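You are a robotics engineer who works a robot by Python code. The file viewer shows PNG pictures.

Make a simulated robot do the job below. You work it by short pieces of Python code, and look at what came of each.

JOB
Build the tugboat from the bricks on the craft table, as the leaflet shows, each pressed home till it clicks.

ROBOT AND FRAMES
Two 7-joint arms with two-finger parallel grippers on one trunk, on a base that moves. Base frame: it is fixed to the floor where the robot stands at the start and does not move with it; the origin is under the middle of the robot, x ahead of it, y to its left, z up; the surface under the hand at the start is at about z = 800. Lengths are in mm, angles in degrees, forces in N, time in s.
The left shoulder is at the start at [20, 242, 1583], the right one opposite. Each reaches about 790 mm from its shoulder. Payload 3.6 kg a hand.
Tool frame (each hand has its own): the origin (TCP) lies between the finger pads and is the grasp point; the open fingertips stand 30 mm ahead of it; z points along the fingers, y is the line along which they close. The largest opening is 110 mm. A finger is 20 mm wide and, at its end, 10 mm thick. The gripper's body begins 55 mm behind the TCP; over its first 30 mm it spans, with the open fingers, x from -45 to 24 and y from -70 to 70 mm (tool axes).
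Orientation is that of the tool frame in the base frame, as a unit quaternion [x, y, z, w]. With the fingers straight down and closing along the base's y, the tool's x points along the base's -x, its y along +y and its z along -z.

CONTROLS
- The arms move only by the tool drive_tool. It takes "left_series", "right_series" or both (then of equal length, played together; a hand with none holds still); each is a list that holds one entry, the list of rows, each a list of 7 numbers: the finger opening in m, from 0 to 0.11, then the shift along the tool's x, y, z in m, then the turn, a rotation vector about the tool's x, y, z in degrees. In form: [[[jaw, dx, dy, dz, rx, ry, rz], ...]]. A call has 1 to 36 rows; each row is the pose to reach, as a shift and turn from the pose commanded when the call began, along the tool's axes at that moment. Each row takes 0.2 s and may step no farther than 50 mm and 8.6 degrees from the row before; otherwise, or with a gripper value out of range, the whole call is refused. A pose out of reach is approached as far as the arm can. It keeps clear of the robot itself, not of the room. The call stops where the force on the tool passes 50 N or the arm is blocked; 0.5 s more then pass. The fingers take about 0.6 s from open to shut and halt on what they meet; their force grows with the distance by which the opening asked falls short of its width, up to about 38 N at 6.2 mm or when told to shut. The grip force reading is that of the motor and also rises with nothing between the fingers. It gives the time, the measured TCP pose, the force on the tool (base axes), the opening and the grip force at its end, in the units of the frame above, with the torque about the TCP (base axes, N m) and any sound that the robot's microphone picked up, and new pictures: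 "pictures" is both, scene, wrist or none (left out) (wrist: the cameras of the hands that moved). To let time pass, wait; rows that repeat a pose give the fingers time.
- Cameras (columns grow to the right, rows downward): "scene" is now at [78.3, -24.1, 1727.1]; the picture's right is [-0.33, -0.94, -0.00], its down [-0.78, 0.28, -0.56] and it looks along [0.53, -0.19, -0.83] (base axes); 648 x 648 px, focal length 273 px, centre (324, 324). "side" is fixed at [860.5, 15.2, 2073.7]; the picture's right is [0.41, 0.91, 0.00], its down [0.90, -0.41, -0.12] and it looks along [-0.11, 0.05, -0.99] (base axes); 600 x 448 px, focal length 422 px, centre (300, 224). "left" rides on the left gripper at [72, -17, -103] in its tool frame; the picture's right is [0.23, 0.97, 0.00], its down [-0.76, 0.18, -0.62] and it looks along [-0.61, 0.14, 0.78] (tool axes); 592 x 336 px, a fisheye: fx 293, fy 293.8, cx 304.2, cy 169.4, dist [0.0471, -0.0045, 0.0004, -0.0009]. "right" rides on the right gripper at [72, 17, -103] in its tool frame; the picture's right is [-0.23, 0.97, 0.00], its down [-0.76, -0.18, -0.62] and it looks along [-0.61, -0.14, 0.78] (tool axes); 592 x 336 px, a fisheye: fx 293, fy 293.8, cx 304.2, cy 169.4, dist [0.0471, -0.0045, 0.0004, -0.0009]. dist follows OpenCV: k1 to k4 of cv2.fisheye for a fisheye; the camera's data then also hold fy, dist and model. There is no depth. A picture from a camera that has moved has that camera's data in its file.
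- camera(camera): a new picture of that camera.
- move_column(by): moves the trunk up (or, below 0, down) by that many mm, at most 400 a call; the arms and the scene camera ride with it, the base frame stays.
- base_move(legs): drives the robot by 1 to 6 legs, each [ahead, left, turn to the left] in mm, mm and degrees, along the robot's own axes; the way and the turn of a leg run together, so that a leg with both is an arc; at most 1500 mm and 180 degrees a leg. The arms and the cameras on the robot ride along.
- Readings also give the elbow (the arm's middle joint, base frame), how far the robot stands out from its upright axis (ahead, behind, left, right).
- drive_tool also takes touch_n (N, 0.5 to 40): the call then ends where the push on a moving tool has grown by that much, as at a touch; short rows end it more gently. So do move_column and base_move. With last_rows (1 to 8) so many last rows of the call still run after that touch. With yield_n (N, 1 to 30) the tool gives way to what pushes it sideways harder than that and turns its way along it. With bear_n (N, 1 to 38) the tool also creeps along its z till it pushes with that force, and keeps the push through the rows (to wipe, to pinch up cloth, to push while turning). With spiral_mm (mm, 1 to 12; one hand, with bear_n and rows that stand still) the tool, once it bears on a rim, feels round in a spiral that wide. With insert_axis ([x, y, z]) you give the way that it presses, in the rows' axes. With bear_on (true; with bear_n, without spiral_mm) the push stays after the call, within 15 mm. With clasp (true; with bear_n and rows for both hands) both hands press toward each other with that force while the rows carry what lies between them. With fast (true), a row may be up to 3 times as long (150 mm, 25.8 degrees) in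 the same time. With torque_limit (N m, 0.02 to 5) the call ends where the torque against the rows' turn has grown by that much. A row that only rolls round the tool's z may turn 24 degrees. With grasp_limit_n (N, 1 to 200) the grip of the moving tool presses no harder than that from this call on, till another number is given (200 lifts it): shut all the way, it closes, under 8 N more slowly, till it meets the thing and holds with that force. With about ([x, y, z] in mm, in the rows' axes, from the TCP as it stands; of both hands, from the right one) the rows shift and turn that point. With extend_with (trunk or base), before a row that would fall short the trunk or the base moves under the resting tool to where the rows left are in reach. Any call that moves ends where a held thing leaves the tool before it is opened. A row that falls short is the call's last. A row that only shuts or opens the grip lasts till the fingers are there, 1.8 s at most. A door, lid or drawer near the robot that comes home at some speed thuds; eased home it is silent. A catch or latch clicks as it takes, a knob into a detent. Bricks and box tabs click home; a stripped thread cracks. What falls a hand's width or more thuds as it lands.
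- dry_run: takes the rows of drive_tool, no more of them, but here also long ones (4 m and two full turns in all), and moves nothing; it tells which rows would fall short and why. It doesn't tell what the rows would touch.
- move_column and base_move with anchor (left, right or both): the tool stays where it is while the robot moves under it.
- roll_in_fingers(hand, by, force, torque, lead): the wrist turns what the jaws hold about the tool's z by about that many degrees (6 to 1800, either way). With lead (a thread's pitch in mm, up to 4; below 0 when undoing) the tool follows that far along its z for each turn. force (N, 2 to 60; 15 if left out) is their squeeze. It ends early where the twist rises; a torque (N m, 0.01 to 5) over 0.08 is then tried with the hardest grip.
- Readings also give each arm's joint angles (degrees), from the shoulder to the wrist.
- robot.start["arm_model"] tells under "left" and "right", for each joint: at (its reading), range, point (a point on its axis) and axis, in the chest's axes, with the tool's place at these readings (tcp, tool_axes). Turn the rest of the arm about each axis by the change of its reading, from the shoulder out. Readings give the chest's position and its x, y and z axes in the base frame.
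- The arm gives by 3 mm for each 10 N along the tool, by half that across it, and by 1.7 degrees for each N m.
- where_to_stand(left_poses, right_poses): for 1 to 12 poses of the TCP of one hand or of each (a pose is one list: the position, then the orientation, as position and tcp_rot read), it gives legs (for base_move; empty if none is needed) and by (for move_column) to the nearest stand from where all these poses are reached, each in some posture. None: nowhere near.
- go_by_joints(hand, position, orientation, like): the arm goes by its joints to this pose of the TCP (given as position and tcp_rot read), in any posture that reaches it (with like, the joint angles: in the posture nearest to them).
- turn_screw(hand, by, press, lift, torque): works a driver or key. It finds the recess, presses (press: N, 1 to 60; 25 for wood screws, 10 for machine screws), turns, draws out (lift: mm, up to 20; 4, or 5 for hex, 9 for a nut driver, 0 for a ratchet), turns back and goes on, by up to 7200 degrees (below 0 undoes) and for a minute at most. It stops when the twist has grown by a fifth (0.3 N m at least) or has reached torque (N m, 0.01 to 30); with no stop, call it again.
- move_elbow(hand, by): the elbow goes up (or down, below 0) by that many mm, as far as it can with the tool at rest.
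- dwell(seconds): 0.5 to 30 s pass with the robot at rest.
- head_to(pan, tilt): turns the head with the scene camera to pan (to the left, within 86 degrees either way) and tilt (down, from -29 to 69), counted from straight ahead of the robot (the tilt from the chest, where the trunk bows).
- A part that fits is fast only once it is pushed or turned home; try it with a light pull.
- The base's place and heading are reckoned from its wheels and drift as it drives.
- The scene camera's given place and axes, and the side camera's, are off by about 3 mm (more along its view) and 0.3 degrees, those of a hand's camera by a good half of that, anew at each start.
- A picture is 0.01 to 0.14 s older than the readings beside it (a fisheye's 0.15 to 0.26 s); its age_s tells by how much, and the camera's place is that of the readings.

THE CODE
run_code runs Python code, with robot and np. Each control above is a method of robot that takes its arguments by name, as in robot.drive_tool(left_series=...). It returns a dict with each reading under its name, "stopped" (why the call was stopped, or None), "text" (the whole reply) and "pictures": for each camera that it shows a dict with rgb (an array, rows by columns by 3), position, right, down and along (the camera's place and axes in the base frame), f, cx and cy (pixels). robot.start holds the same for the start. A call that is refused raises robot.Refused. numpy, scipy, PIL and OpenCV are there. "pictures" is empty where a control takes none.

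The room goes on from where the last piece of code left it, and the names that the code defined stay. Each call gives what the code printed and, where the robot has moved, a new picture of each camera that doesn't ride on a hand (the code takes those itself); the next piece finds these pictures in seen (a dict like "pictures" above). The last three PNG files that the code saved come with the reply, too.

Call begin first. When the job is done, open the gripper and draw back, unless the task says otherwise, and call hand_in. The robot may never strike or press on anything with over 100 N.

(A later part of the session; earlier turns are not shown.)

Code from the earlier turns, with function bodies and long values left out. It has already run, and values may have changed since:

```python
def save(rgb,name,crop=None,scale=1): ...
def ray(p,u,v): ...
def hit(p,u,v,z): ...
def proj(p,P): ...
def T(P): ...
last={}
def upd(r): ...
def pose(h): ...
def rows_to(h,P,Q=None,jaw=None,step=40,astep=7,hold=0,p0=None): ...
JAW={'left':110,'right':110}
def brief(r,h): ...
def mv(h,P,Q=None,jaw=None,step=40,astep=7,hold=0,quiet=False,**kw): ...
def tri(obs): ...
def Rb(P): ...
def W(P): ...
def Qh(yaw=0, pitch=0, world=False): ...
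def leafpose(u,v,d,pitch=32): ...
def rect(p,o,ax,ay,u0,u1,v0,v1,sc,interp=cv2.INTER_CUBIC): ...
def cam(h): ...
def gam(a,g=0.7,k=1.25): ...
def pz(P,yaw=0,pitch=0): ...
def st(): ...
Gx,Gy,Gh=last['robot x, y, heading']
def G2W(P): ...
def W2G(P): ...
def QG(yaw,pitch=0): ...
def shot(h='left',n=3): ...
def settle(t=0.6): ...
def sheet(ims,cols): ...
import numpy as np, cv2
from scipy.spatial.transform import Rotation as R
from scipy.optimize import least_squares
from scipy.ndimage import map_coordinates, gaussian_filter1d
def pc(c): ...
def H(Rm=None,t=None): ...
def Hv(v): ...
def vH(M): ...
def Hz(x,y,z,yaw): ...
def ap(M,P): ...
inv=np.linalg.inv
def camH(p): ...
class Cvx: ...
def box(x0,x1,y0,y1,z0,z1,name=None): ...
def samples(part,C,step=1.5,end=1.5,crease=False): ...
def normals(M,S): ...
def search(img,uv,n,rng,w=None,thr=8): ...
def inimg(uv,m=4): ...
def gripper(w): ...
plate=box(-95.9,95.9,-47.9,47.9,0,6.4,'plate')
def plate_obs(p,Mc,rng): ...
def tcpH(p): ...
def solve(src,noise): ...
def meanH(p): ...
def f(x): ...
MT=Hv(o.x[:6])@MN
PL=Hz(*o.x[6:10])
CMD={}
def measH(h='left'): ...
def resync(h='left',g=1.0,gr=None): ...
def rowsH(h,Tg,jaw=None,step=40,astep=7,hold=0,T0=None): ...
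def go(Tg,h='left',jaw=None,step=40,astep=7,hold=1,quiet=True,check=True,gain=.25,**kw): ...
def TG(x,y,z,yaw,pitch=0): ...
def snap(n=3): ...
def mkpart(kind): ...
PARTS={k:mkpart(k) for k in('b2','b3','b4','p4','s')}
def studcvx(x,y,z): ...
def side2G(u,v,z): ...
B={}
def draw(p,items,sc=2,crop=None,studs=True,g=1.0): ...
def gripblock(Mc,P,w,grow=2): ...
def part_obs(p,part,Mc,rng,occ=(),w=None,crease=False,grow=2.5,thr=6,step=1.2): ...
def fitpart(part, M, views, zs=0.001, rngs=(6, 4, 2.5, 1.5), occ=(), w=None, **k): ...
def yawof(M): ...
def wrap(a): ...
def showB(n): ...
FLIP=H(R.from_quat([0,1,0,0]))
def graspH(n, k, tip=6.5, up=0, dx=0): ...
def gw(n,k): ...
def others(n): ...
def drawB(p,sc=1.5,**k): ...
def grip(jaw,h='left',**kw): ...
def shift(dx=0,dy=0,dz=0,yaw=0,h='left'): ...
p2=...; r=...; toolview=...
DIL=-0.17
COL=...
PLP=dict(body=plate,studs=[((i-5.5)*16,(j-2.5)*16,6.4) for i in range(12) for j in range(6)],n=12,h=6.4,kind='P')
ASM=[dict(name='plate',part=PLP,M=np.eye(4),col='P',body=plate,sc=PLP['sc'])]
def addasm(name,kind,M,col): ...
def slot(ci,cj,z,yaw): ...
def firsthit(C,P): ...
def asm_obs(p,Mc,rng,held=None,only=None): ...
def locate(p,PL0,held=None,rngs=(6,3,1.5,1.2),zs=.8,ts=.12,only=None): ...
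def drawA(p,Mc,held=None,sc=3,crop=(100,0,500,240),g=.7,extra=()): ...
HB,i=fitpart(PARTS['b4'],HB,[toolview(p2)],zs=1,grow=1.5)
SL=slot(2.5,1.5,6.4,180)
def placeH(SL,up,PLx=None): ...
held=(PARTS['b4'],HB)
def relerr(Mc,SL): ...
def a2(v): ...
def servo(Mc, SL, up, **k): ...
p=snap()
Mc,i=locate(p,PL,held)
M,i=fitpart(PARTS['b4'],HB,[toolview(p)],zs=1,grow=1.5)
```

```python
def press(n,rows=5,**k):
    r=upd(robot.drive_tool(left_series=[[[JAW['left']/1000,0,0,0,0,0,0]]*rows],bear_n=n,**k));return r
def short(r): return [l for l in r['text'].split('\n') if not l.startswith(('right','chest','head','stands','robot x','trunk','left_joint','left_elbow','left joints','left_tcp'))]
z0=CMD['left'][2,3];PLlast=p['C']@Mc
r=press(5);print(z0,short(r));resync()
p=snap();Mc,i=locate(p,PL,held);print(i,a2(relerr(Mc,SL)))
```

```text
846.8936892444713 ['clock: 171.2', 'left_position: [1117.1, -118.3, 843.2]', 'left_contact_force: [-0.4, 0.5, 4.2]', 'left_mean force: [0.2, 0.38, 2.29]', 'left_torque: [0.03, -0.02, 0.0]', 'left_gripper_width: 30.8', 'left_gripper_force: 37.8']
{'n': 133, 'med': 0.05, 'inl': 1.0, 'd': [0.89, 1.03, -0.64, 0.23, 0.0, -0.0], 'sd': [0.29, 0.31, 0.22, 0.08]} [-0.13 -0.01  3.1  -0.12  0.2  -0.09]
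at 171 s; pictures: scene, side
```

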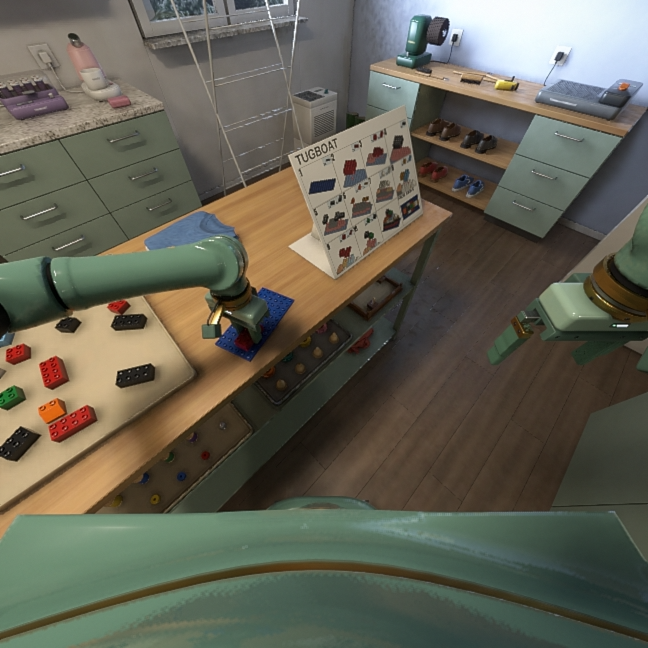

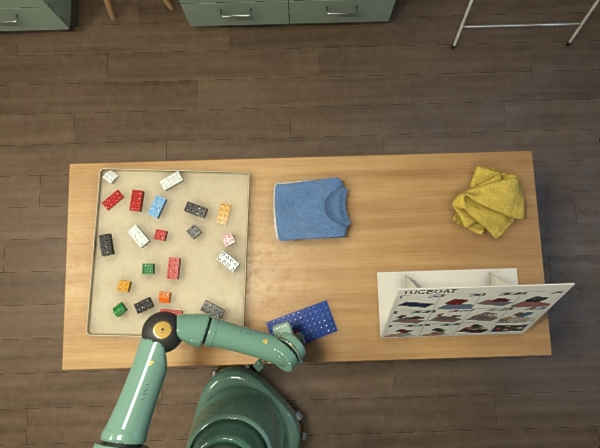

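```python
for f_ in(15,25,35):
    r=press(f_,rows=6);print(f_,short(r));resync()
    p=snap();Mc,i=locate(p,PL,held);M,j=fitpart(PARTS['b4'],HB,[toolview(p)],zs=1,grow=1.5)
    print(a2(relerr(Mc,SL)),a2(vH(M)))
    if 'click' in r['text']: break
print([k for k in r.keys()])
```

```text
15 ['clock: 172.6', 'left_position: [1117.1, -118.3, 842.8]', 'left_contact_force: [-1.2, -0.5, 13.7]', 'left_mean force: [-0.4, -0.62, 13.0]', 'left_torque: [-0.05, 0.02, 0.03]', 'left_gripper_width: 30.8', 'left_gripper_force: 37.8']
[-0.16 -0.01  2.64 -0.15  0.34 -0.1 ] [  0.99  -0.51  34.23 180.     0.07   0.  ]
25 ['clock: 174.0', 'left_position: [1118.5, -119.5, 840.6]', 'left_contact_force: [0.2, -2.9, 26.9]', 'left_mean force: [-0.31, -1.73, 21.03]', 'left_torque: [-0.3, 0.02, 0.07]', 'left_gripper_width: 30.8', 'left_gripper_force: 37.8', 'heard: click']
[-0.2  -0.01 -0.36 -0.13  0.17 -0.09] [  0.86  -0.31  34.63 180.    -0.42   0.  ]
['stopped', 'text', 'clock', 'left_position', 'left_tcp_rot', 'left_contact_force', 'left_mean force', 'left_torque', 'left_gripper_width', 'left_gripper_force', 'left_joint angles', 'left_elbow', 'right_position', 'right_tcp_rot', 'right_contact_force', 'right_mean force', 'right_torque', 'right_gripper_width', 'right_gripper_force', 'right_joint angles', 'right_elbow', "left joints allow a turn about the tool's z of", 'trunk travel left (down, up)', 'robot x, y, heading', 'stands out', 'chest position', 'chest axes', 'head pan, tilt', 'heard', 'pictures']
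at 174 s; pictures: scene, side
```

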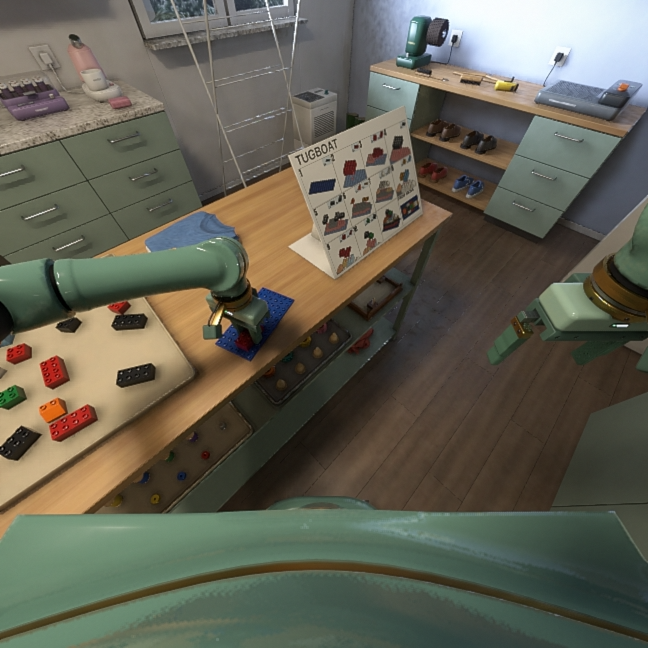

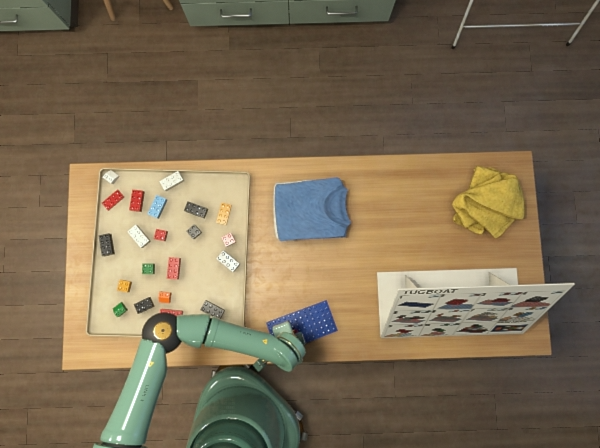

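```python
r=settle(1.0);print(short(r))
```

```text
['clock: 175.0', 'left_position: [1118.5, -119.5, 840.6]', 'left_contact_force: [-1.0, -4.3, 26.0]', 'left_mean force: [-0.74, -2.31, 25.64]', 'left_torque: [-0.06, -0.18, -0.03]', 'left_gripper_width: 30.8', 'left_gripper_force: 38.3']
at 175 s; pictures: scene, side
```

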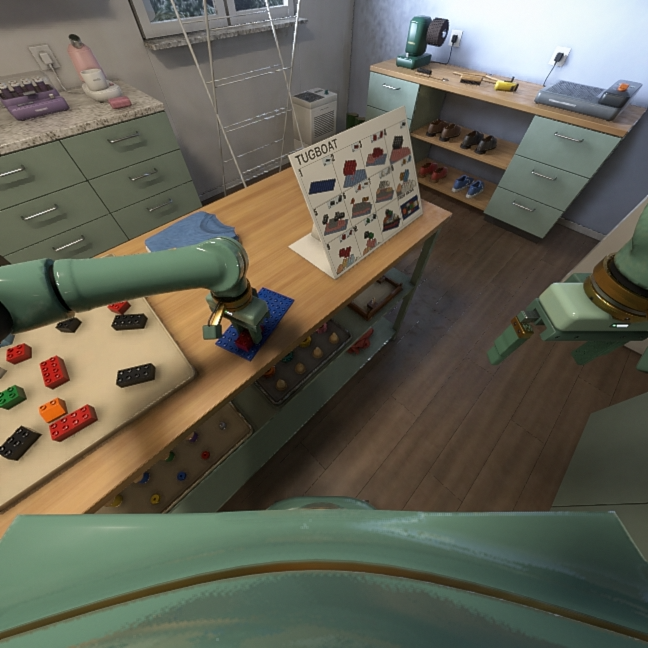

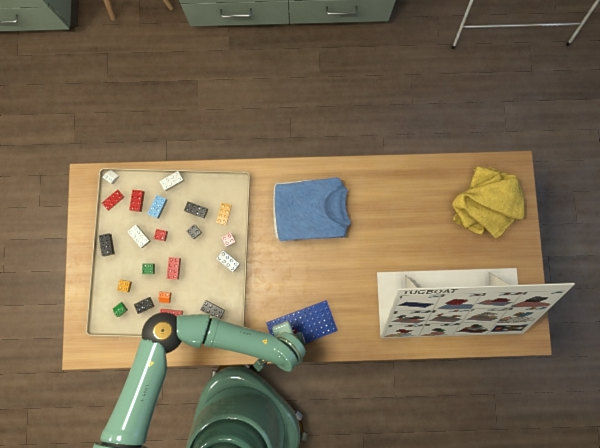

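```python
r=press(2,rows=7);print(short(r));resync()
r=grip(42);print(short(r));resync(g=.5)
go(shift(dz=45),step=15);settle()
addasm('r1','b4',SL,'r')
p=snap();Mc,i=locate(p,PL);print(i);PL_=p['C']@Mc;PL=Hz(PL_[0,3],PL_[1,3],799.5,yawof(PL_))
def checkbrick(p,Mc,k=-1):
    a=ASM[k];q=dict(p);q['C']=inv(Mc)
    return fitpart(a['part'],a['M'],[q],zs=3,rngs=(2.5,1.5,1.2),occ=[(b['body'],np.eye(4)) for b in ASM if b is not a and b['col']!='P'])[1]
Mc,i=locate(p,PL,only=[0]);print(checkbrick(p,Mc))
save(drawA(p,Mc,extra=[(ASM[-1]['part'],Mc@SL,(0,255,255))]),'a.png')
```

```text
['clock: 176.7', 'left_position: [1118.0, -119.9, 840.6]', 'left_contact_force: [0.0, 0.1, 2.2]', 'left_mean force: [-0.06, -0.41, 4.71]', 'left_torque: [0.08, -0.07, -0.01]', 'left_gripper_width: 30.8', 'left_gripper_force: 38.2']
['clock: 177.7', 'left_position: [1118.1, -119.5, 840.6]', 'left_contact_force: [-0.5, -1.0, 3.7]', 'left_mean force: [0.02, -0.51, 3.74]', 'left_torque: [0.0, 0.01, 0.0]', 'left_gripper_width: 41.5', 'left_gripper_force: 0.0']
{'n': 246, 'med': 0.09, 'inl': 1.0, 'd': [-0.26, -1.91, 0.56, 0.67, -0.03, 0.02], 'sd': [0.46, 0.3, 0.24, 0.1]}
{'n': 148, 'med': 0.16, 'inl': 0.97, 'd': [0.22, 0.09, 0.45, -0.13]}
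at 180 s; pictures: scene, side, a.png
```

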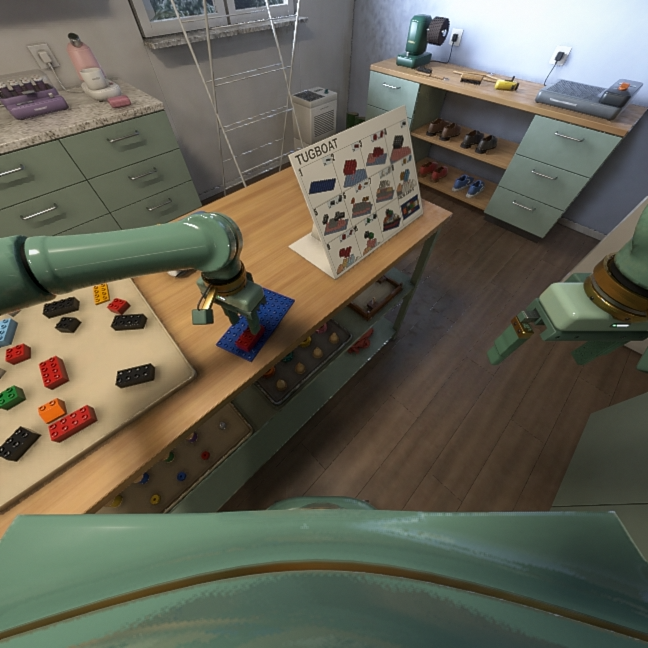

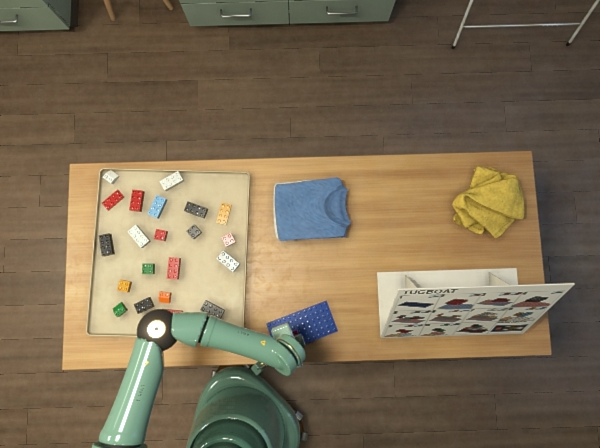

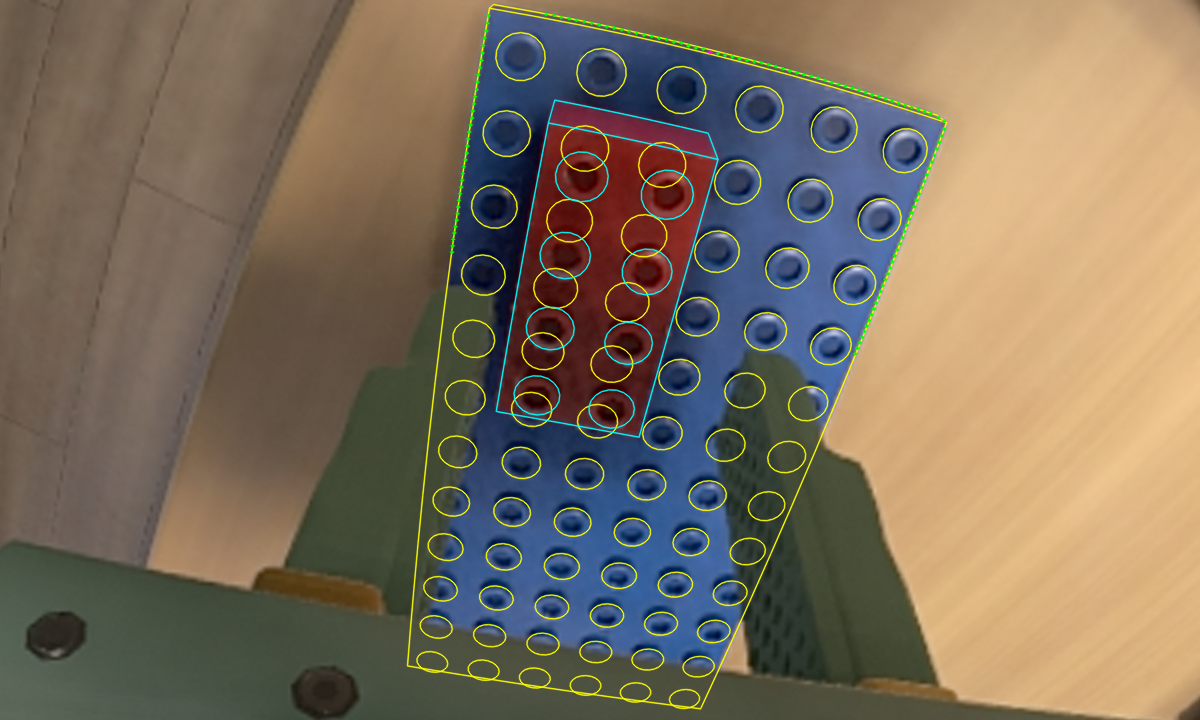

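```python
def gyaw(Tt): 
    y=wrap(yawof(Tt@FLIP)-Gh);return y-360 if y>YMAX else y
YMAX=75
def travel(Tg,zsafe=None,jaw=None):
    T0=CMD['left'].copy();y0,y1=gyaw(T0),gyaw(Tg);P0,P1=T0[:3,3].copy(),Tg[:3,3].copy()
    zs=max(P0[2],P1[2],zsafe or 0)
    if jaw is not None: JAW['left']=jaw
    if zs>P0[2]+2: go(shift(dz=zs-P0[2]),hold=0,step=30)
    n=max(1,int(np.ceil(abs(y1-y0)/120)))
    for i in range(1,n+1):
        P=P0+(P1-P0)*i/n;P[2]=zs;go(H(QG(y0+(y1-y0)*i/n),P),hold=0,step=35)
    go(Tg,step=25)
RIM=np.array([[470,369.5],[455,-82],[957,-100],[972,352]],float)
def outline(part,M):
    V=part['body'].V;x0,x1=V[:,0].min(),V[:,0].max();c=np.array([[x0,-15.9,0],[x1,-15.9,0],[x1,15.9,0],[x0,15.9,0],[x0,-15.9,0]])
    return ap(M,np.vstack([np.linspace(c[i],c[i+1],40) for i in range(4)]))
def clearance(n,k,jaw,dx=0):
    Ti=inv(graspH(n,k,dx=dx));out=[]
    items=[(m,outline(PARTS[b['kind']],b['M'])) for m,b in B.items() if m!=n and not b.get('gone')]
    items.append(('rim',np.vstack([np.linspace(G2W([*RIM[i],810]),G2W([*RIM[(i+1)%4],810]),300) for i in range(4)])))
    for m,P in items:
        q=ap(Ti,P);ex_=np.maximum(np.abs(q[:,0])-10,0);ey_=np.maximum(np.abs(np.abs(q[:,1])-(jaw/2+5))-5,0)
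        out.append((round(float(np.hypot(ex_,ey_).min()),1),m))
    return min(out)
for n in B:
    if not B[n].get('gone'): print(n,showB(n),'across',clearance(n,0,42),'ends',clearance(n,1,gw(n,1)+10))
```

```text
wslope [944.4, 318.3, 804.2, -35.2] across (1.2, 'rim') ends (0.0, 'rim')
wfar [928.1, 131.6, 804.2, -59.7] across (5.0, 'rim') ends (3.1, 'rim')
rplate [872.7, 312.7, 804.2, -48.7] across (14.2, 'rim') ends (1.7, 'rim')
rfar [868.4, 236.5, 804.2, 173.9] across (12.0, 'rplate') ends (27.5, 'w2')
blue [848.5, 173.0, 804.2, 156.8] across (16.7, 'rfar') ends (7.5, 'wfar')
kfar [838.0, 56.6, 804.2, -110.4] across (12.6, 'k2') ends (20.1, 'yplate')
yplate [825.7, -26.6, 804.2, 165.6] across (19.3, 'kfar') ends (21.0, 'r2b')
k2 [770.5, 61.4, 804.2, -141.0] across (17.3, 'kfar') ends (24.7, 'kfar')
r2a [762.0, 161.2, 804.2, -103.0] across (18.0, 'w2') ends (9.3, 'w2')
w2 [759.0, 226.7, 804.2, -139.3] across (20.8, 'r2a') ends (19.3, 'r2a')
kleft [734.4, 322.9, 804.2, -167.9] across (4.9, 'rim') ends (16.2, 'rim')
r2b [745.8, -43.1, 804.2, -63.6] across (11.9, 'kright') ends (11.6, 'kright')
kright [681.7, -42.9, 804.2, -129.3] across (19.4, 'r2b') ends (3.8, 'rim')
g2 [661.5, 195.7, 804.2, -92.1] across (34.3, 'w2') ends (28.4, 'rmid')
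rmid [662.0, 119.9, 804.2, 175.7] across (28.5, 'g2') ends (24.5, 'oslope')
y2 [611.5, 264.9, 804.2, -101.4] across (15.2, 'gslope') ends (35.0, 'k3')
oslope [576.7, 145.0, 804.2, 173.0] across (8.4, 'k3') ends (2.4, 'rnear')
k3 [554.2, 204.9, 804.2, -64.7] across (26.5, 'rnear') ends (3.0, 'oslope')
gslope [544.1, 277.8, 804.2, 37.8] across (14.2, 'k3') ends (25.0, 'y2')
rnear [524.9, 124.5, 804.2, -96.2] across (2.2, 'oslope') ends (12.1, 'k3')
knear [538.6, 2.8, 804.2, -118.3] across (48.6, 'rim') ends (41.2, 'rim')
at 180 s; pictures: none, as the robot has not moved
```

```python
def lumc(p,q,n):
    if len(q)==0: return np.zeros(0)
    g=p['rgb'].mean(2);f=lambda X:map_coordinates(g,[X[:,1],X[:,0]],order=1,mode='nearest')
    a,b=f(q+2*n),f(q-2*n);return np.tanh(1.5*(a-b)/(a+b+10)*2)
def fitpart(part,M,views,zs=1e-3,rngs=(6,4,2.5,1.5),occ=(),w=None,**k):
    M0=M.copy();x=np.zeros(4)
    for rng in rngs:
        ob=[(p,)+part_obs(p,part,inv(p['C'])@M0@Hz(*x),rng,[(o,inv(p['C'])@Mo) for o,Mo in occ],w,**k) for p in views]
        ob=[o+(lumc(o[0],o[2],o[3]),) for o in ob if len(o[1])]
        if sum(len(o[1]) for o in ob)<10: return M,dict(n=0)
        def f(x):
            return np.concatenate([((pc(ap(inv(p['C'])@M0@Hz(*x),S[:,:3]))-q)*n).sum(1)+DIL*l for p,S,q,n,l in ob]+[[x[2]/zs*.8],x[[0,1,3]]*.005])
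        o=least_squares(f,x,loss='cauchy',f_scale=max(.3,rng/5));x=o.x
    r=o.fun[:-4]
    return M0@Hz(*x),dict(n=len(r),med=round(float(np.median(np.abs(r))),2),inl=round(float(np.mean(np.abs(r)<.6)),2),d=[round(v,2) for v in x.tolist()])
ZT=803.8
def hover(n,k,tip=8,margin=10,dx=0,zsafe=930):
    B[n]['M'][2,3]=ZT
    travel(graspH(n,k,tip,40,dx),zsafe,jaw=max(75,gw(n,k)+margin));settle()
    p=snap();M,i=fitpart(PARTS[B[n]['kind']],B[n]['M'],[p],occ=others(n));print('hover',n,i,last['left_joint angles'])
    assert i['n']>40 and i['inl']>.7,i
    B[n]['M']=M;return p
def take(n,k,tip=8,margin=10,dx=0):
    global HB,held,HN
    part=PARTS[B[n]['kind']];w=gw(n,k)
    print('clear',clearance(n,k,w+margin,dx))
    go(graspH(n,k,tip,24,dx),jaw=w+margin,hold=3,step=15)
    r=go(graspH(n,k,tip,0,dx),touch_n=4,step=12)
    assert not r['stopped'],r['text']
    r=grip(0);print('grip',r['left_gripper_width'],r['left_gripper_force'],r['left_contact_force'],r['left_position'][2])
    assert abs(r['left_gripper_width']-(w-1))<2
    go(shift(dz=45),step=15);settle();p=snap()
    HB0=inv(graspH(n,k,tip,0,dx))@B[n]['M']
    HB,i=fitpart(part,HB0,[toolview(p)],zs=.7,grow=1.5,rngs=(4,2.5,1.5));print('in hand',a2(HB[:3,3]),i,last['left_gripper_width'])
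    B[n]['gone']=True;held=(part,HB);HN=n;return p
def hb_img(p,sc=4): return draw(p,[(held[0],inv(MT)@HB,(0,255,255))],sc,crop=(190,20,420,240),g=.7)
def setPL(p,Mc):
    global PL
    A=p['C']@Mc;PL=Hz(A[0,3],A[1,3],799.5,yawof(A))
def topz(): return 799.5+max(a['body'].V[:,2].max() for a in ASM)+4.5
def approach(SL,away=(0,0),up0=None):
    # away: offset (plate axes) kept while passing neighbours
    zs=max(930,topz()+60);A=Hz(away[0],away[1],0,0)@SL
    up0=max(14,topz()-799.5-SL[2,3]+8) if up0 is None else up0
    travel(placeH(A,up0),zs);settle()
    p=snap();Mc,i=locate(p,PL,held);print('above',i,a2(relerr(Mc,SL)));assert i['inl']>.75 and i['n']>50;setPL(p,Mc)
    if np.hypot(*relerr(Mc,A)[:2])>.8:
        servo(Mc,A,up0);settle();p=snap();Mc,i=locate(p,PL,held);print('above',i,a2(relerr(Mc,SL)));setPL(p,Mc)
    return p,Mc
def lower(SL,Mc,away=(0,0)):
    A=Hz(away[0],away[1],0,0)@SL
    r=servo(Mc,A,6.5,step=10,touch_n=4);assert not r['stopped'],r['text']
    for it in range(4):
        settle();p=snap();Mc,i=locate(p,PL,held,rngs=(3,1.5,1.2));e=relerr(Mc,SL);setPL(p,Mc);print(' low',a2(e),i['n'],i['inl'],i['sd'],last['left_contact_force'])
        if np.hypot(e[0],e[1])<.35 and abs(e[5])<.4 or it==3: break
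        servo(Mc,SL,6,step=10)
    return p,Mc
def seat(SL,fmax=(28,36)):
    heard=[]
    r=press(5,rows=6);resync(g=.5);heard+=[r.get('heard')]
    p=snap();Mc,i=locate(p,PL,held,rngs=(3,1.5,1.2));e=relerr(Mc,SL);print(' touch',a2(e),r['left_contact_force'],r.get('heard'))
    assert np.hypot(e[0],e[1])<1.0 and e[2]<5.2,e
    for f_ in fmax:
        r=press(f_,rows=8);resync(g=.5);heard+=[r.get('heard')]
        p=snap();Mc,i=locate(p,PL,held,rngs=(3,1.5,1.2));e=relerr(Mc,SL);print(' press',f_,a2(e),r['left_contact_force'],r['left_torque'],r.get('heard'),r['stopped'])
        if any(h and 'click' in str(h) for h in heard): break
    r=press(1.5,rows=8);resync(g=.7);heard+=[r.get('heard')];setPL(p,Mc)
    ok=any(h and 'click' in str(h) for h in heard);print('CLICK' if ok else 'NO CLICK',heard,r['left_contact_force']);return ok
def release(SL,col,kind,extra=8):
    r=grip(last['left_gripper_width']+1+extra);resync(g=.5);print(' open',r['left_gripper_width'],r['left_contact_force'],r.get('heard'))
    addasm(HN,kind,SL,col)
    r=go(shift(dz=45),step=15);settle();p=snap();Mc,i=locate(p,PL,only=list(range(len(ASM)-1)));setPL(p,Mc)
    print(' after',i,'brick',checkbrick(p,Mc),r.get('heard'),'plate',a2(W2G(PL[:3,3])[:2]),round(wrap(yawof(PL)-Gh),2))
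    return drawA(p,Mc,extra=[(ASM[-1]['part'],Mc@SL,(0,255,255))])
p=hover('rnear',3);print(gyaw(CMD['left']))
p=take('rnear',3);save(hb_img(p),'a.png')
```

```text
hover rnear {'n': 174, 'med': 0.12, 'inl': 1.0, 'd': [-1.51, -1.64, 0.0, 0.23]} [67.9, 99.4, -88.3, 125.4, 97.9, -75.9, -91.6]
-186.1933403635981
clear (12.7, 'k3')
grip 62.3 38.1 [-0.7, -0.8, 0.8] 840.2
in hand [ 0.25 -0.21 37.63] {'n': 114, 'med': 0.1, 'inl': 0.91, 'd': [-0.21, 0.25, 0.37, -0.21]} 62.3
at 192 s; pictures: scene, side, a.png
```

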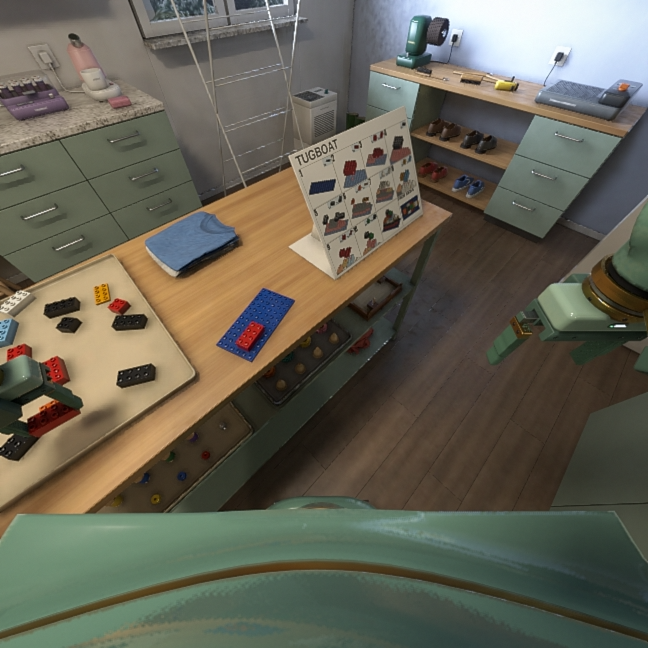

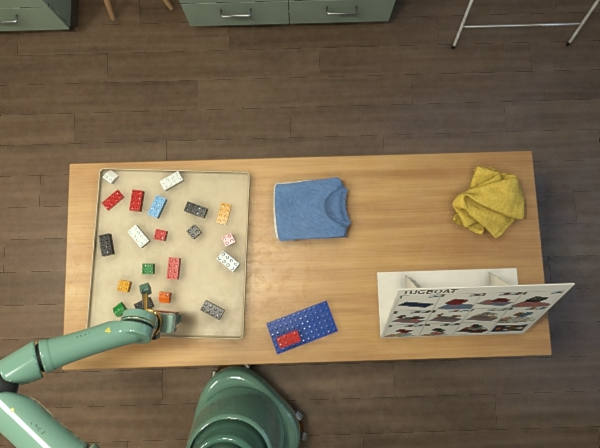

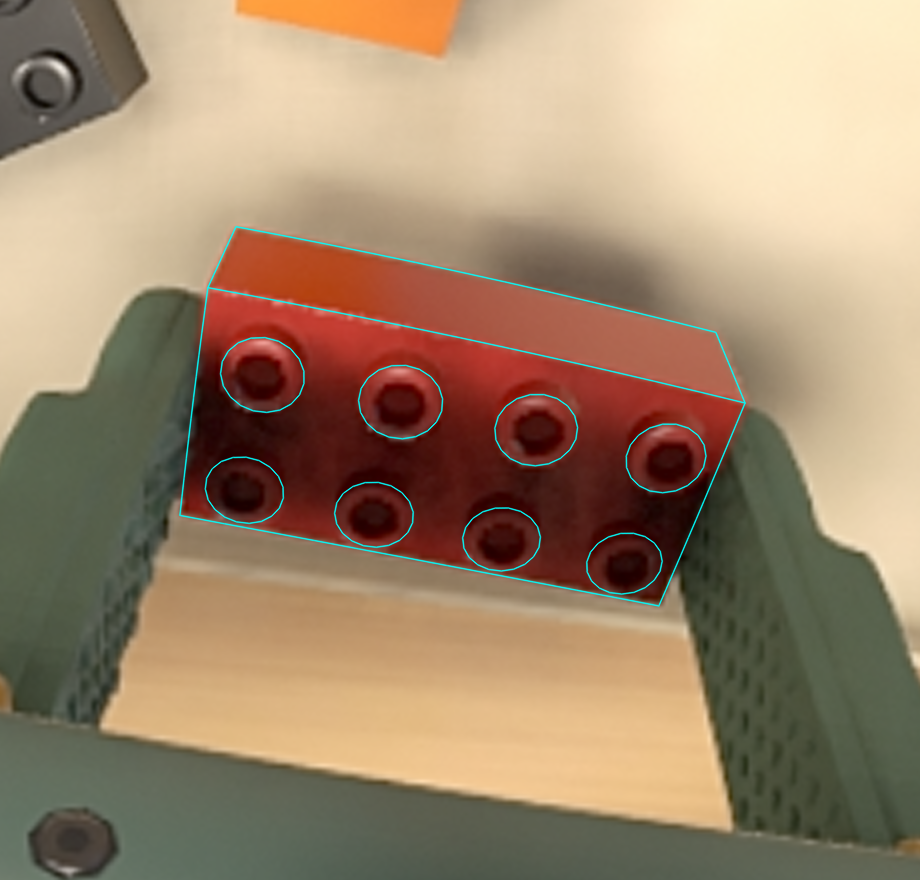

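```python
def studcvx(x,y,z): return Cvx([[x+4.9*np.cos(a),y+4.9*np.sin(a),z+dz] for a in np.arange(8)*np.pi/4+np.pi/8 for dz in(0,4.4)])
for v in list(PARTS.values())+[PLP]: v['sc']=[studcvx(*q) for q in v['studs']]
for a in ASM: a['sc']=[c.moved(a['M']) for c in a['part']['sc']]
def toolview(p): q=dict(p);q['C']=MT;q['w']=p['w']+3;return q
def inhand(p,HB0,part,zs=1.0):
    return fitpart(part,HB0,[toolview(p)],zs=zs,grow=0,rngs=(3,2,1.5),thr=4)
def take(n,k,tip=8,margin=10,dx=0):
    global HB,held,HN
    part=PARTS[B[n]['kind']];w=gw(n,k)
    print('clear',clearance(n,k,w+margin,dx))
    go(graspH(n,k,tip,24,dx),jaw=w+margin,hold=3,step=15)
    r=go(graspH(n,k,tip,0,dx),touch_n=4,step=12)
    assert not r['stopped'],r['text']
    r=grip(0);print('grip',r['left_gripper_width'],r['left_gripper_force'],r['left_contact_force'],r['left_position'][2]-ZT)
    assert abs(r['left_gripper_width']-(w-1))<2
    go(shift(dz=45),step=15);settle();p=snap()
    HB,i=inhand(p,inv(graspH(n,k,tip-.7,0,dx))@B[n]['M'],part);print('in hand',a2(HB[:3,3]),i,last['left_gripper_width'])
    B[n]['gone']=True;held=(part,HB);HN=n;return p
M,i=inhand(p,HB,PARTS['b4']);print(a2(M[:3,3]),i);HB=M;held=(PARTS['b4'],HB)
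print(a2(inhand(p2,Hv([.6,-.2,35,180,0,0]),PARTS['b4'])[0][:3,3]))
def pickslot(ci,cj,z,yaws,want):
    c=[slot(ci,cj,z,y) for y in yaws];return min(c,key=lambda S_:abs(gyaw(placeH(S_,0))-want))
SL=pickslot(2.5,3.5,6.4,(0,180),-160);print(gyaw(placeH(SL,0)))
p,Mc=approach(SL,(0,1.5));im1=drawA(p,Mc,held)
p,Mc=lower(SL,Mc,(0,1.5));save(np.vstack([im1,drawA(p,Mc,held)]),'a.png')
```

```text
[ 0.33 -0.18 37.45] {'n': 152, 'med': 0.15, 'inl': 0.86, 'd': [0.03, 0.08, 0.18, -0.0]}
[ 0.46 -0.12 35.33]
-159.9440269479773
above {'n': 213, 'med': 0.06, 'inl': 0.99, 'd': [1.14, 0.1, 0.4, 0.03, -0.03, 0.0], 'sd': [0.37, 0.32, 0.29, 0.05]} [ 1.04  0.93 32.   -0.23 -0.2  -0.14]
above {'n': 215, 'med': 0.06, 'inl': 1.0, 'd': [-0.74, -0.37, -0.03, -0.16, -0.06, 0.01], 'sd': [0.42, 0.31, 0.3, 0.05]} [-0.51  1.17 31.81 -0.29 -0.19  0.38]
 low [-0.78  1.29  6.38 -0.28 -0.02 -0.2 ] 184 1.0 [0.34, 0.28, 0.32, 0.05] [-0.9, 0.4, -0.2]
 low [ 0.07  0.56  5.99 -0.38  0.02 -0.2 ] 182 1.0 [0.33, 0.29, 0.32, 0.05] [0.0, -0.5, 0.1]
 low [ 0.86 -0.27  5.33 -0.35 -0.03  0.32] 182 1.0 [0.32, 0.48, 0.39, 0.05] [0.4, -0.6, 0.2]
 low [-0.63  0.04  6.48 -0.34  0.04 -0.19] 184 1.0 [0.36, 0.29, 0.34, 0.05] [0.1, 0.4, -0.8]
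at 205 s; pictures: scene, side, a.png
```

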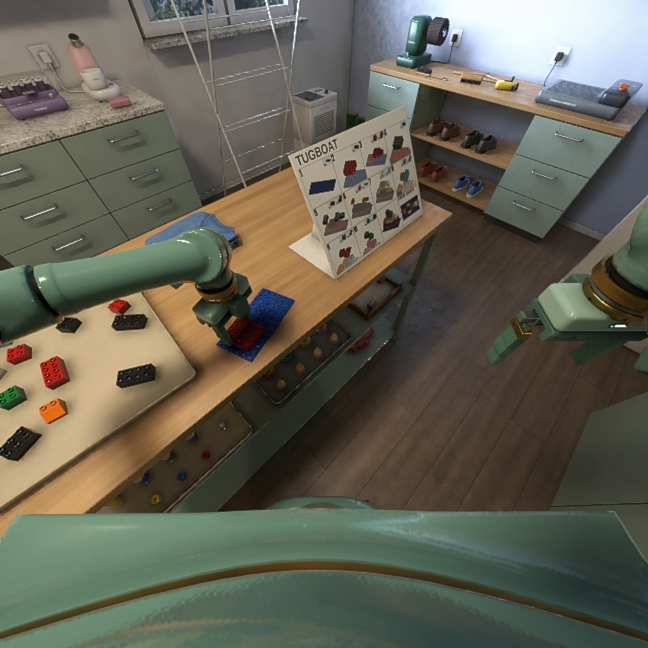

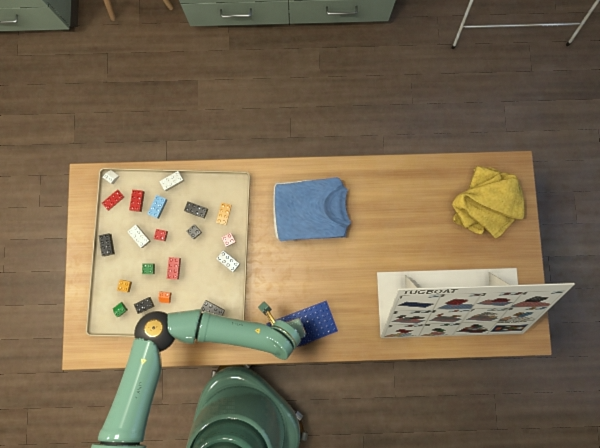

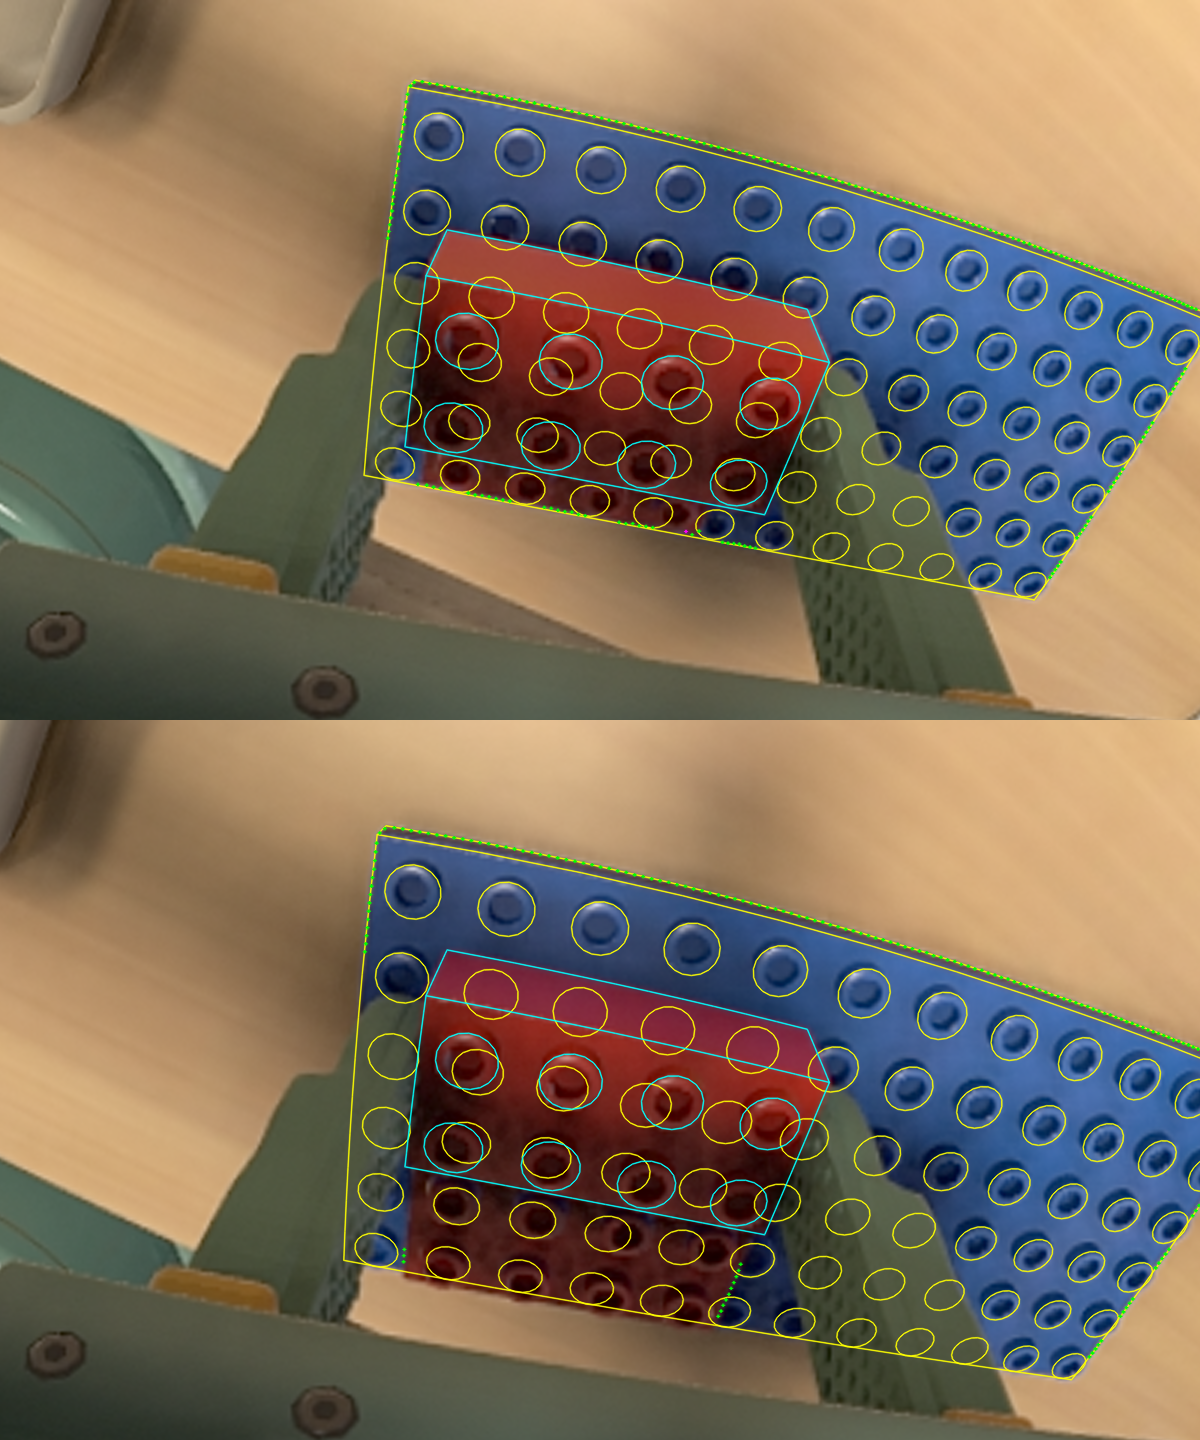

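```python
for t in range(3):
    settle(1.0);p=snap();Mc,i=locate(p,PL,held,rngs=(3,1.5,1.2));print(a2(relerr(Mc,SL)))
def servo(Mc,SL,up,g=1.0,**k):
    e=relerr(Mc,SL);PLw=CMD['left']@MT@Mc
    d=PLw[:3,:3]@SL[:3,:3]@np.array([-e[0]*g,-e[1]*g,(up-e[2])*(1 if abs(up-e[2])>2 else g)])
    return go(shift(*d,yaw=-e[5]*g),**k)
for t in range(2):
    servo(Mc,SL,6,g=.5,step=10);settle(.8);p=snap();Mc,i=locate(p,PL,held,rngs=(3,1.5,1.2));e=relerr(Mc,SL);print('servo',a2(e))
    if np.hypot(*e[:2])<.35:break
```

```text
[-0.66 -0.03  6.34 -0.34 -0.02 -0.17]
[-0.65 -0.03  6.37 -0.34 -0.01 -0.18]
[-0.65 -0.02  6.4  -0.34 -0.   -0.18]
servo [-0.22  0.11  5.94 -0.34  0.02 -0.19]
at 209 s; pictures: scene, side
```

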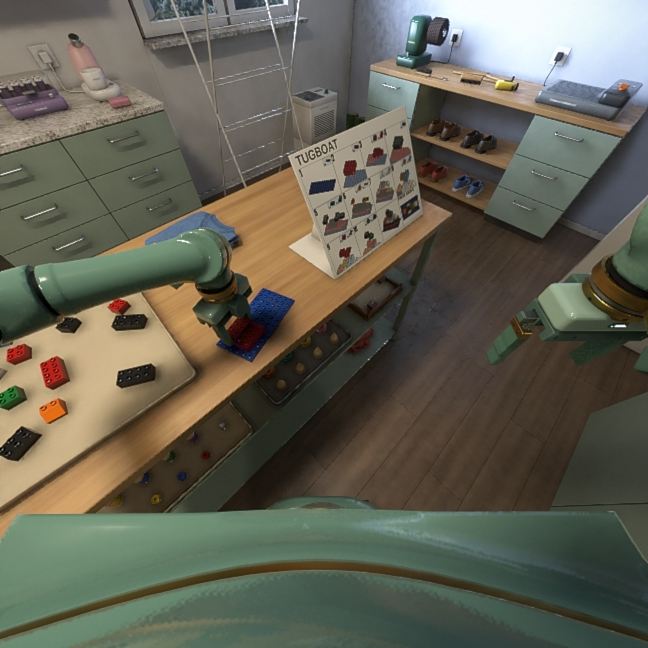

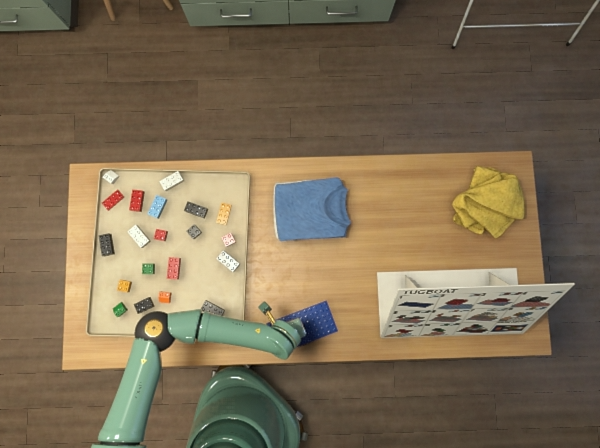

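```python
def lower(SL,Mc,away=(0,0)):
    A=Hz(away[0],away[1],0,0)@SL
    r=servo(Mc,A,7,step=10,touch_n=4);assert not r['stopped'],r['text']
    for it in range(7):
        settle(.7);p=snap();Mc,i=locate(p,PL,held,rngs=(3,1.5,1.2));e=relerr(Mc,SL);setPL(p,Mc);print(' low',a2(e),i['n'],i['inl'],i['sd'],last['left_contact_force'])
        if np.hypot(e[0],e[1])<.4 and abs(e[5])<.4 or it==6: break
        servo(Mc,SL,6.3,g=.65,step=10)
    return p,Mc
if seat(SL): save(release(SL,'r','b4'),'a.png')
```

```text
touch [ 0.07 -0.36  2.58 -0.36  0.09 -0.1 ] [0.0, -1.1, 4.5] None
 press 28 [ 0.09 -0.39 -0.79 -0.22  0.13 -0.11] [-2.8, -5.3, 30.0] [-0.39, 0.08, -0.02] click None
CLICK [None, 'click', None] [-0.5, 1.2, 2.4]
 open 71.6 [0.2, 0.7, 0.2] None
 after {'n': 236, 'med': 0.07, 'inl': 1.0, 'd': [-0.21, -0.0, 0.62, -0.02, 0.1, -0.01], 'sd': [0.38, 0.36, 0.33, 0.05]} brick {'n': 124, 'med': 0.08, 'inl': 1.0, 'd': [0.03, -0.09, -0.11, 0.01]} None plate [ 483.89 -257.53] -70.3
at 217 s; pictures: scene, side, a.png
```

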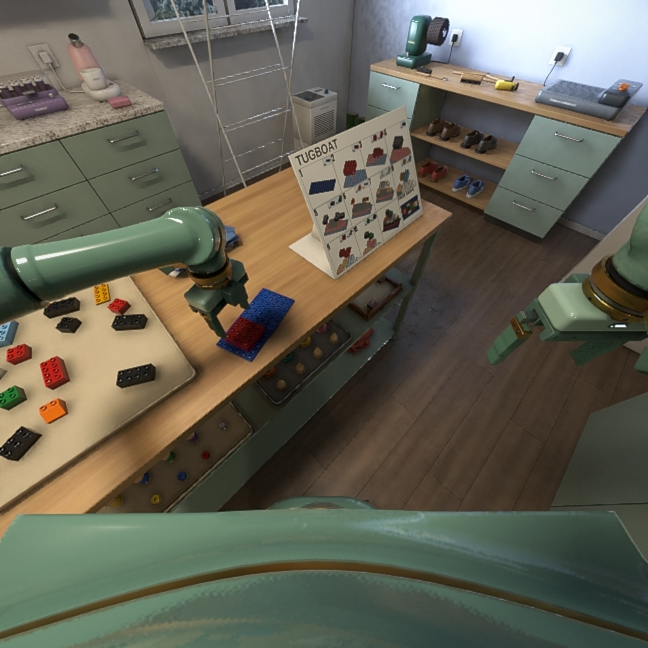

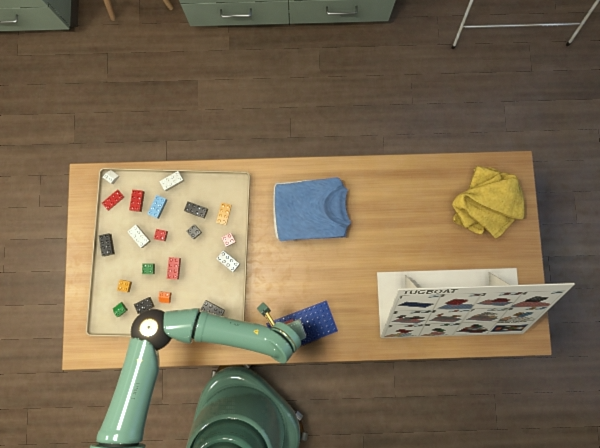

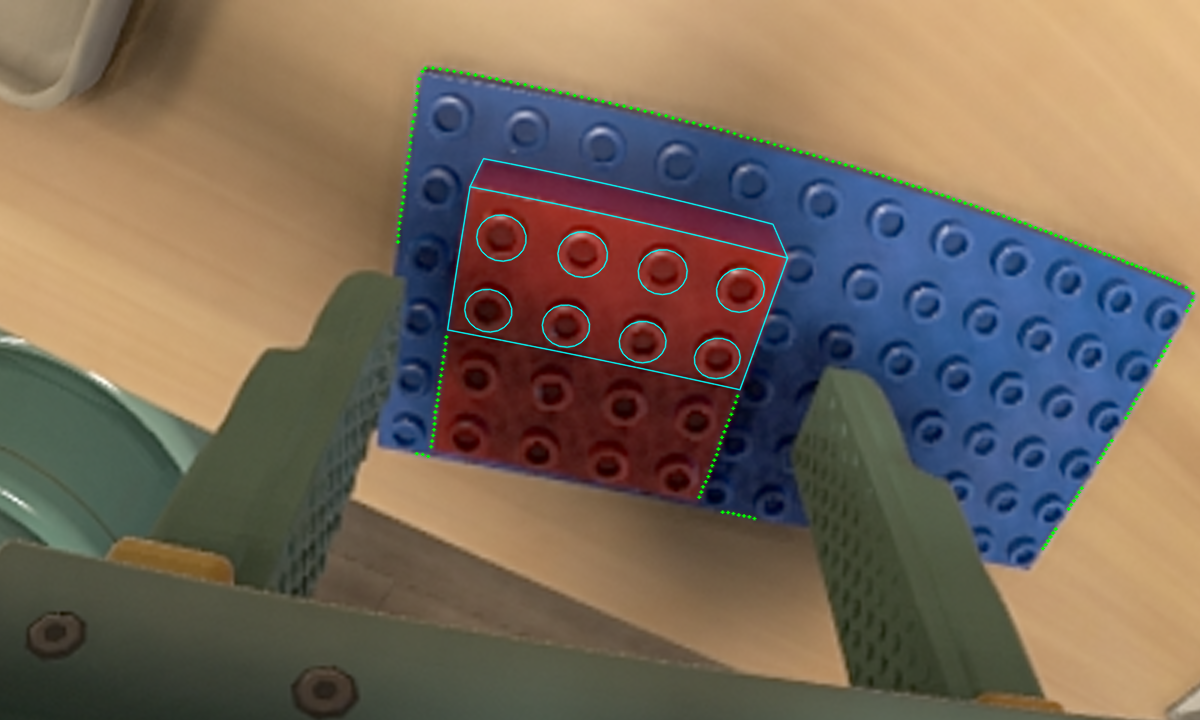

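```python
def take(n,k,tip=8,margin=10,dx=0):
    global HB,held,HN
    part=PARTS[B[n]['kind']];w=gw(n,k)
    print('clear',clearance(n,k,w+margin,dx))
    go(graspH(n,k,tip,24,dx),jaw=w+margin,hold=3,step=15)
    r=go(graspH(n,k,tip,0,dx),touch_n=4,step=12)
    assert not r['stopped'],r['text']
    r=grip(0);print('grip',r['left_gripper_width'],r['left_gripper_force'],r['left_contact_force'],round(r['left_position'][2]-ZT,1))
    assert abs(r['left_gripper_width']-(w-1))<2
    go(shift(dz=45),step=15);settle();p=snap()
    HB,i=inhand(p,inv(graspH(n,k,tip-1.3,0,dx))@B[n]['M'],part,zs=.6);print('in hand',a2(HB[:3,3]),i,last['left_gripper_width'])
    B[n]['gone']=True;held=(part,HB);HN=n;assert i['inl']>.6;return p
def bestk(n,ks,want=-80): return min(ks,key=lambda k:abs(gyaw(graspH(n,k))-want))
def put(ci,cj,z,yaws,col,away=(0,0),want=-70,extra=8):
    global SL
    SL=pickslot(ci,cj,z,yaws,want);print('place yaw',round(gyaw(placeH(SL,0)),1))
    p,Mc=approach(SL,away);p,Mc=lower(SL,Mc,away);im=drawA(p,Mc,held);save(im,'b.png')
    e=relerr(Mc,SL);assert np.hypot(*e[:2])<.8
    if seat(SL): save(np.vstack([im,release(SL,col,held[0]['kind'],extra)]),'b.png');return True
    return False
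k=bestk('rmid',(1,3));hover('rmid',k);p=take('rmid',k);save(hb_img(p,3),'a.png')
put(5.5,2.5,6.4,(90,270),'r',(1.5,0))
```

```text
hover rmid {'n': 174, 'med': 0.22, 'inl': 0.97, 'd': [0.42, -0.44, -0.0, -0.37]} [70.8, 86.1, -82.7, 93.0, 110.7, -83.0, -18.8]
clear (24.1, 'oslope')
grip 62.4 38.5 [-0.1, 0.3, 1.2] 36.9
in hand [-0.88 -0.16 38.34] {'n': 152, 'med': 0.13, 'inl': 0.97, 'd': [0.16, 0.88, -1.64, 0.18]} 62.4
place yaw -70.5
above {'n': 182, 'med': 0.05, 'inl': 1.0, 'd': [0.53, -0.65, 0.16, -0.11, -0.01, -0.02], 'sd': [0.34, 0.32, 0.17, 0.07]} [-0.77  0.87 31.63  0.11 -0.02  0.33]
above {'n': 181, 'med': 0.05, 'inl': 1.0, 'd': [-0.53, 0.0, -0.49, 0.03, 0.0, -0.02], 'sd': [0.33, 0.33, 0.18, 0.07]} [ 0.11  1.76 32.09  0.12 -0.02 -0.18]
 low [ 0.04  3.22  7.96  0.14 -0.01 -0.18] 134 0.99 [0.35, 0.25, 0.15, 0.09] [-0.7, -0.3, -0.4]
 low [-0.   13.05  6.    0.12  0.01  0.08] 131 1.0 [17.11, 0.28, 0.86, 0.09] [-0.4, 0.2, 0.3]
 low [ 0.35  4.62  6.56  0.14 -0.02  0.13] 131 1.0 [0.4, 0.25, 0.14, 0.09] [-0.7, 0.0, -0.2]
 low [0.18 2.99 6.19 0.11 0.   0.15] 132 1.0 [0.37, 0.25, 0.15, 0.1] [0.6, -0.4, 0.2]
 low [ 0.54 11.69  5.9   0.16 -0.01  0.15] 131 1.0 [13.53, 0.27, 0.59, 0.09] [0.1, 0.5, -0.4]
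 low [ 0.49  0.09  6.62  0.15 -0.    0.17] 114 1.0 [12.13, 0.3, 0.6, 0.1] [-0.4, -0.3, 0.7]
 low [ -0.46 -14.76   6.11   0.17  -0.     0.15] 134 1.0 [14.81, 0.29, 0.7, 0.1] [0.3, 0.6, 0.0]
Traceback (most recent call last):
  File "code37", line 23, in <module>
    put(5.5,2.5,6.4,(90,270),'r',(1.5,0))
    ~~~^^^^^^^^^^^^^^^^^^^^^^^^^^^^^^^^^^
  File "code37", line 19, in put
    e=relerr(Mc,SL);assert np.hypot(*e[:2])<.8
                           ^^^^^^^^^^^^^^^^^^^
AssertionError
at 244 s; pictures: scene, side, a.png, b.png
```

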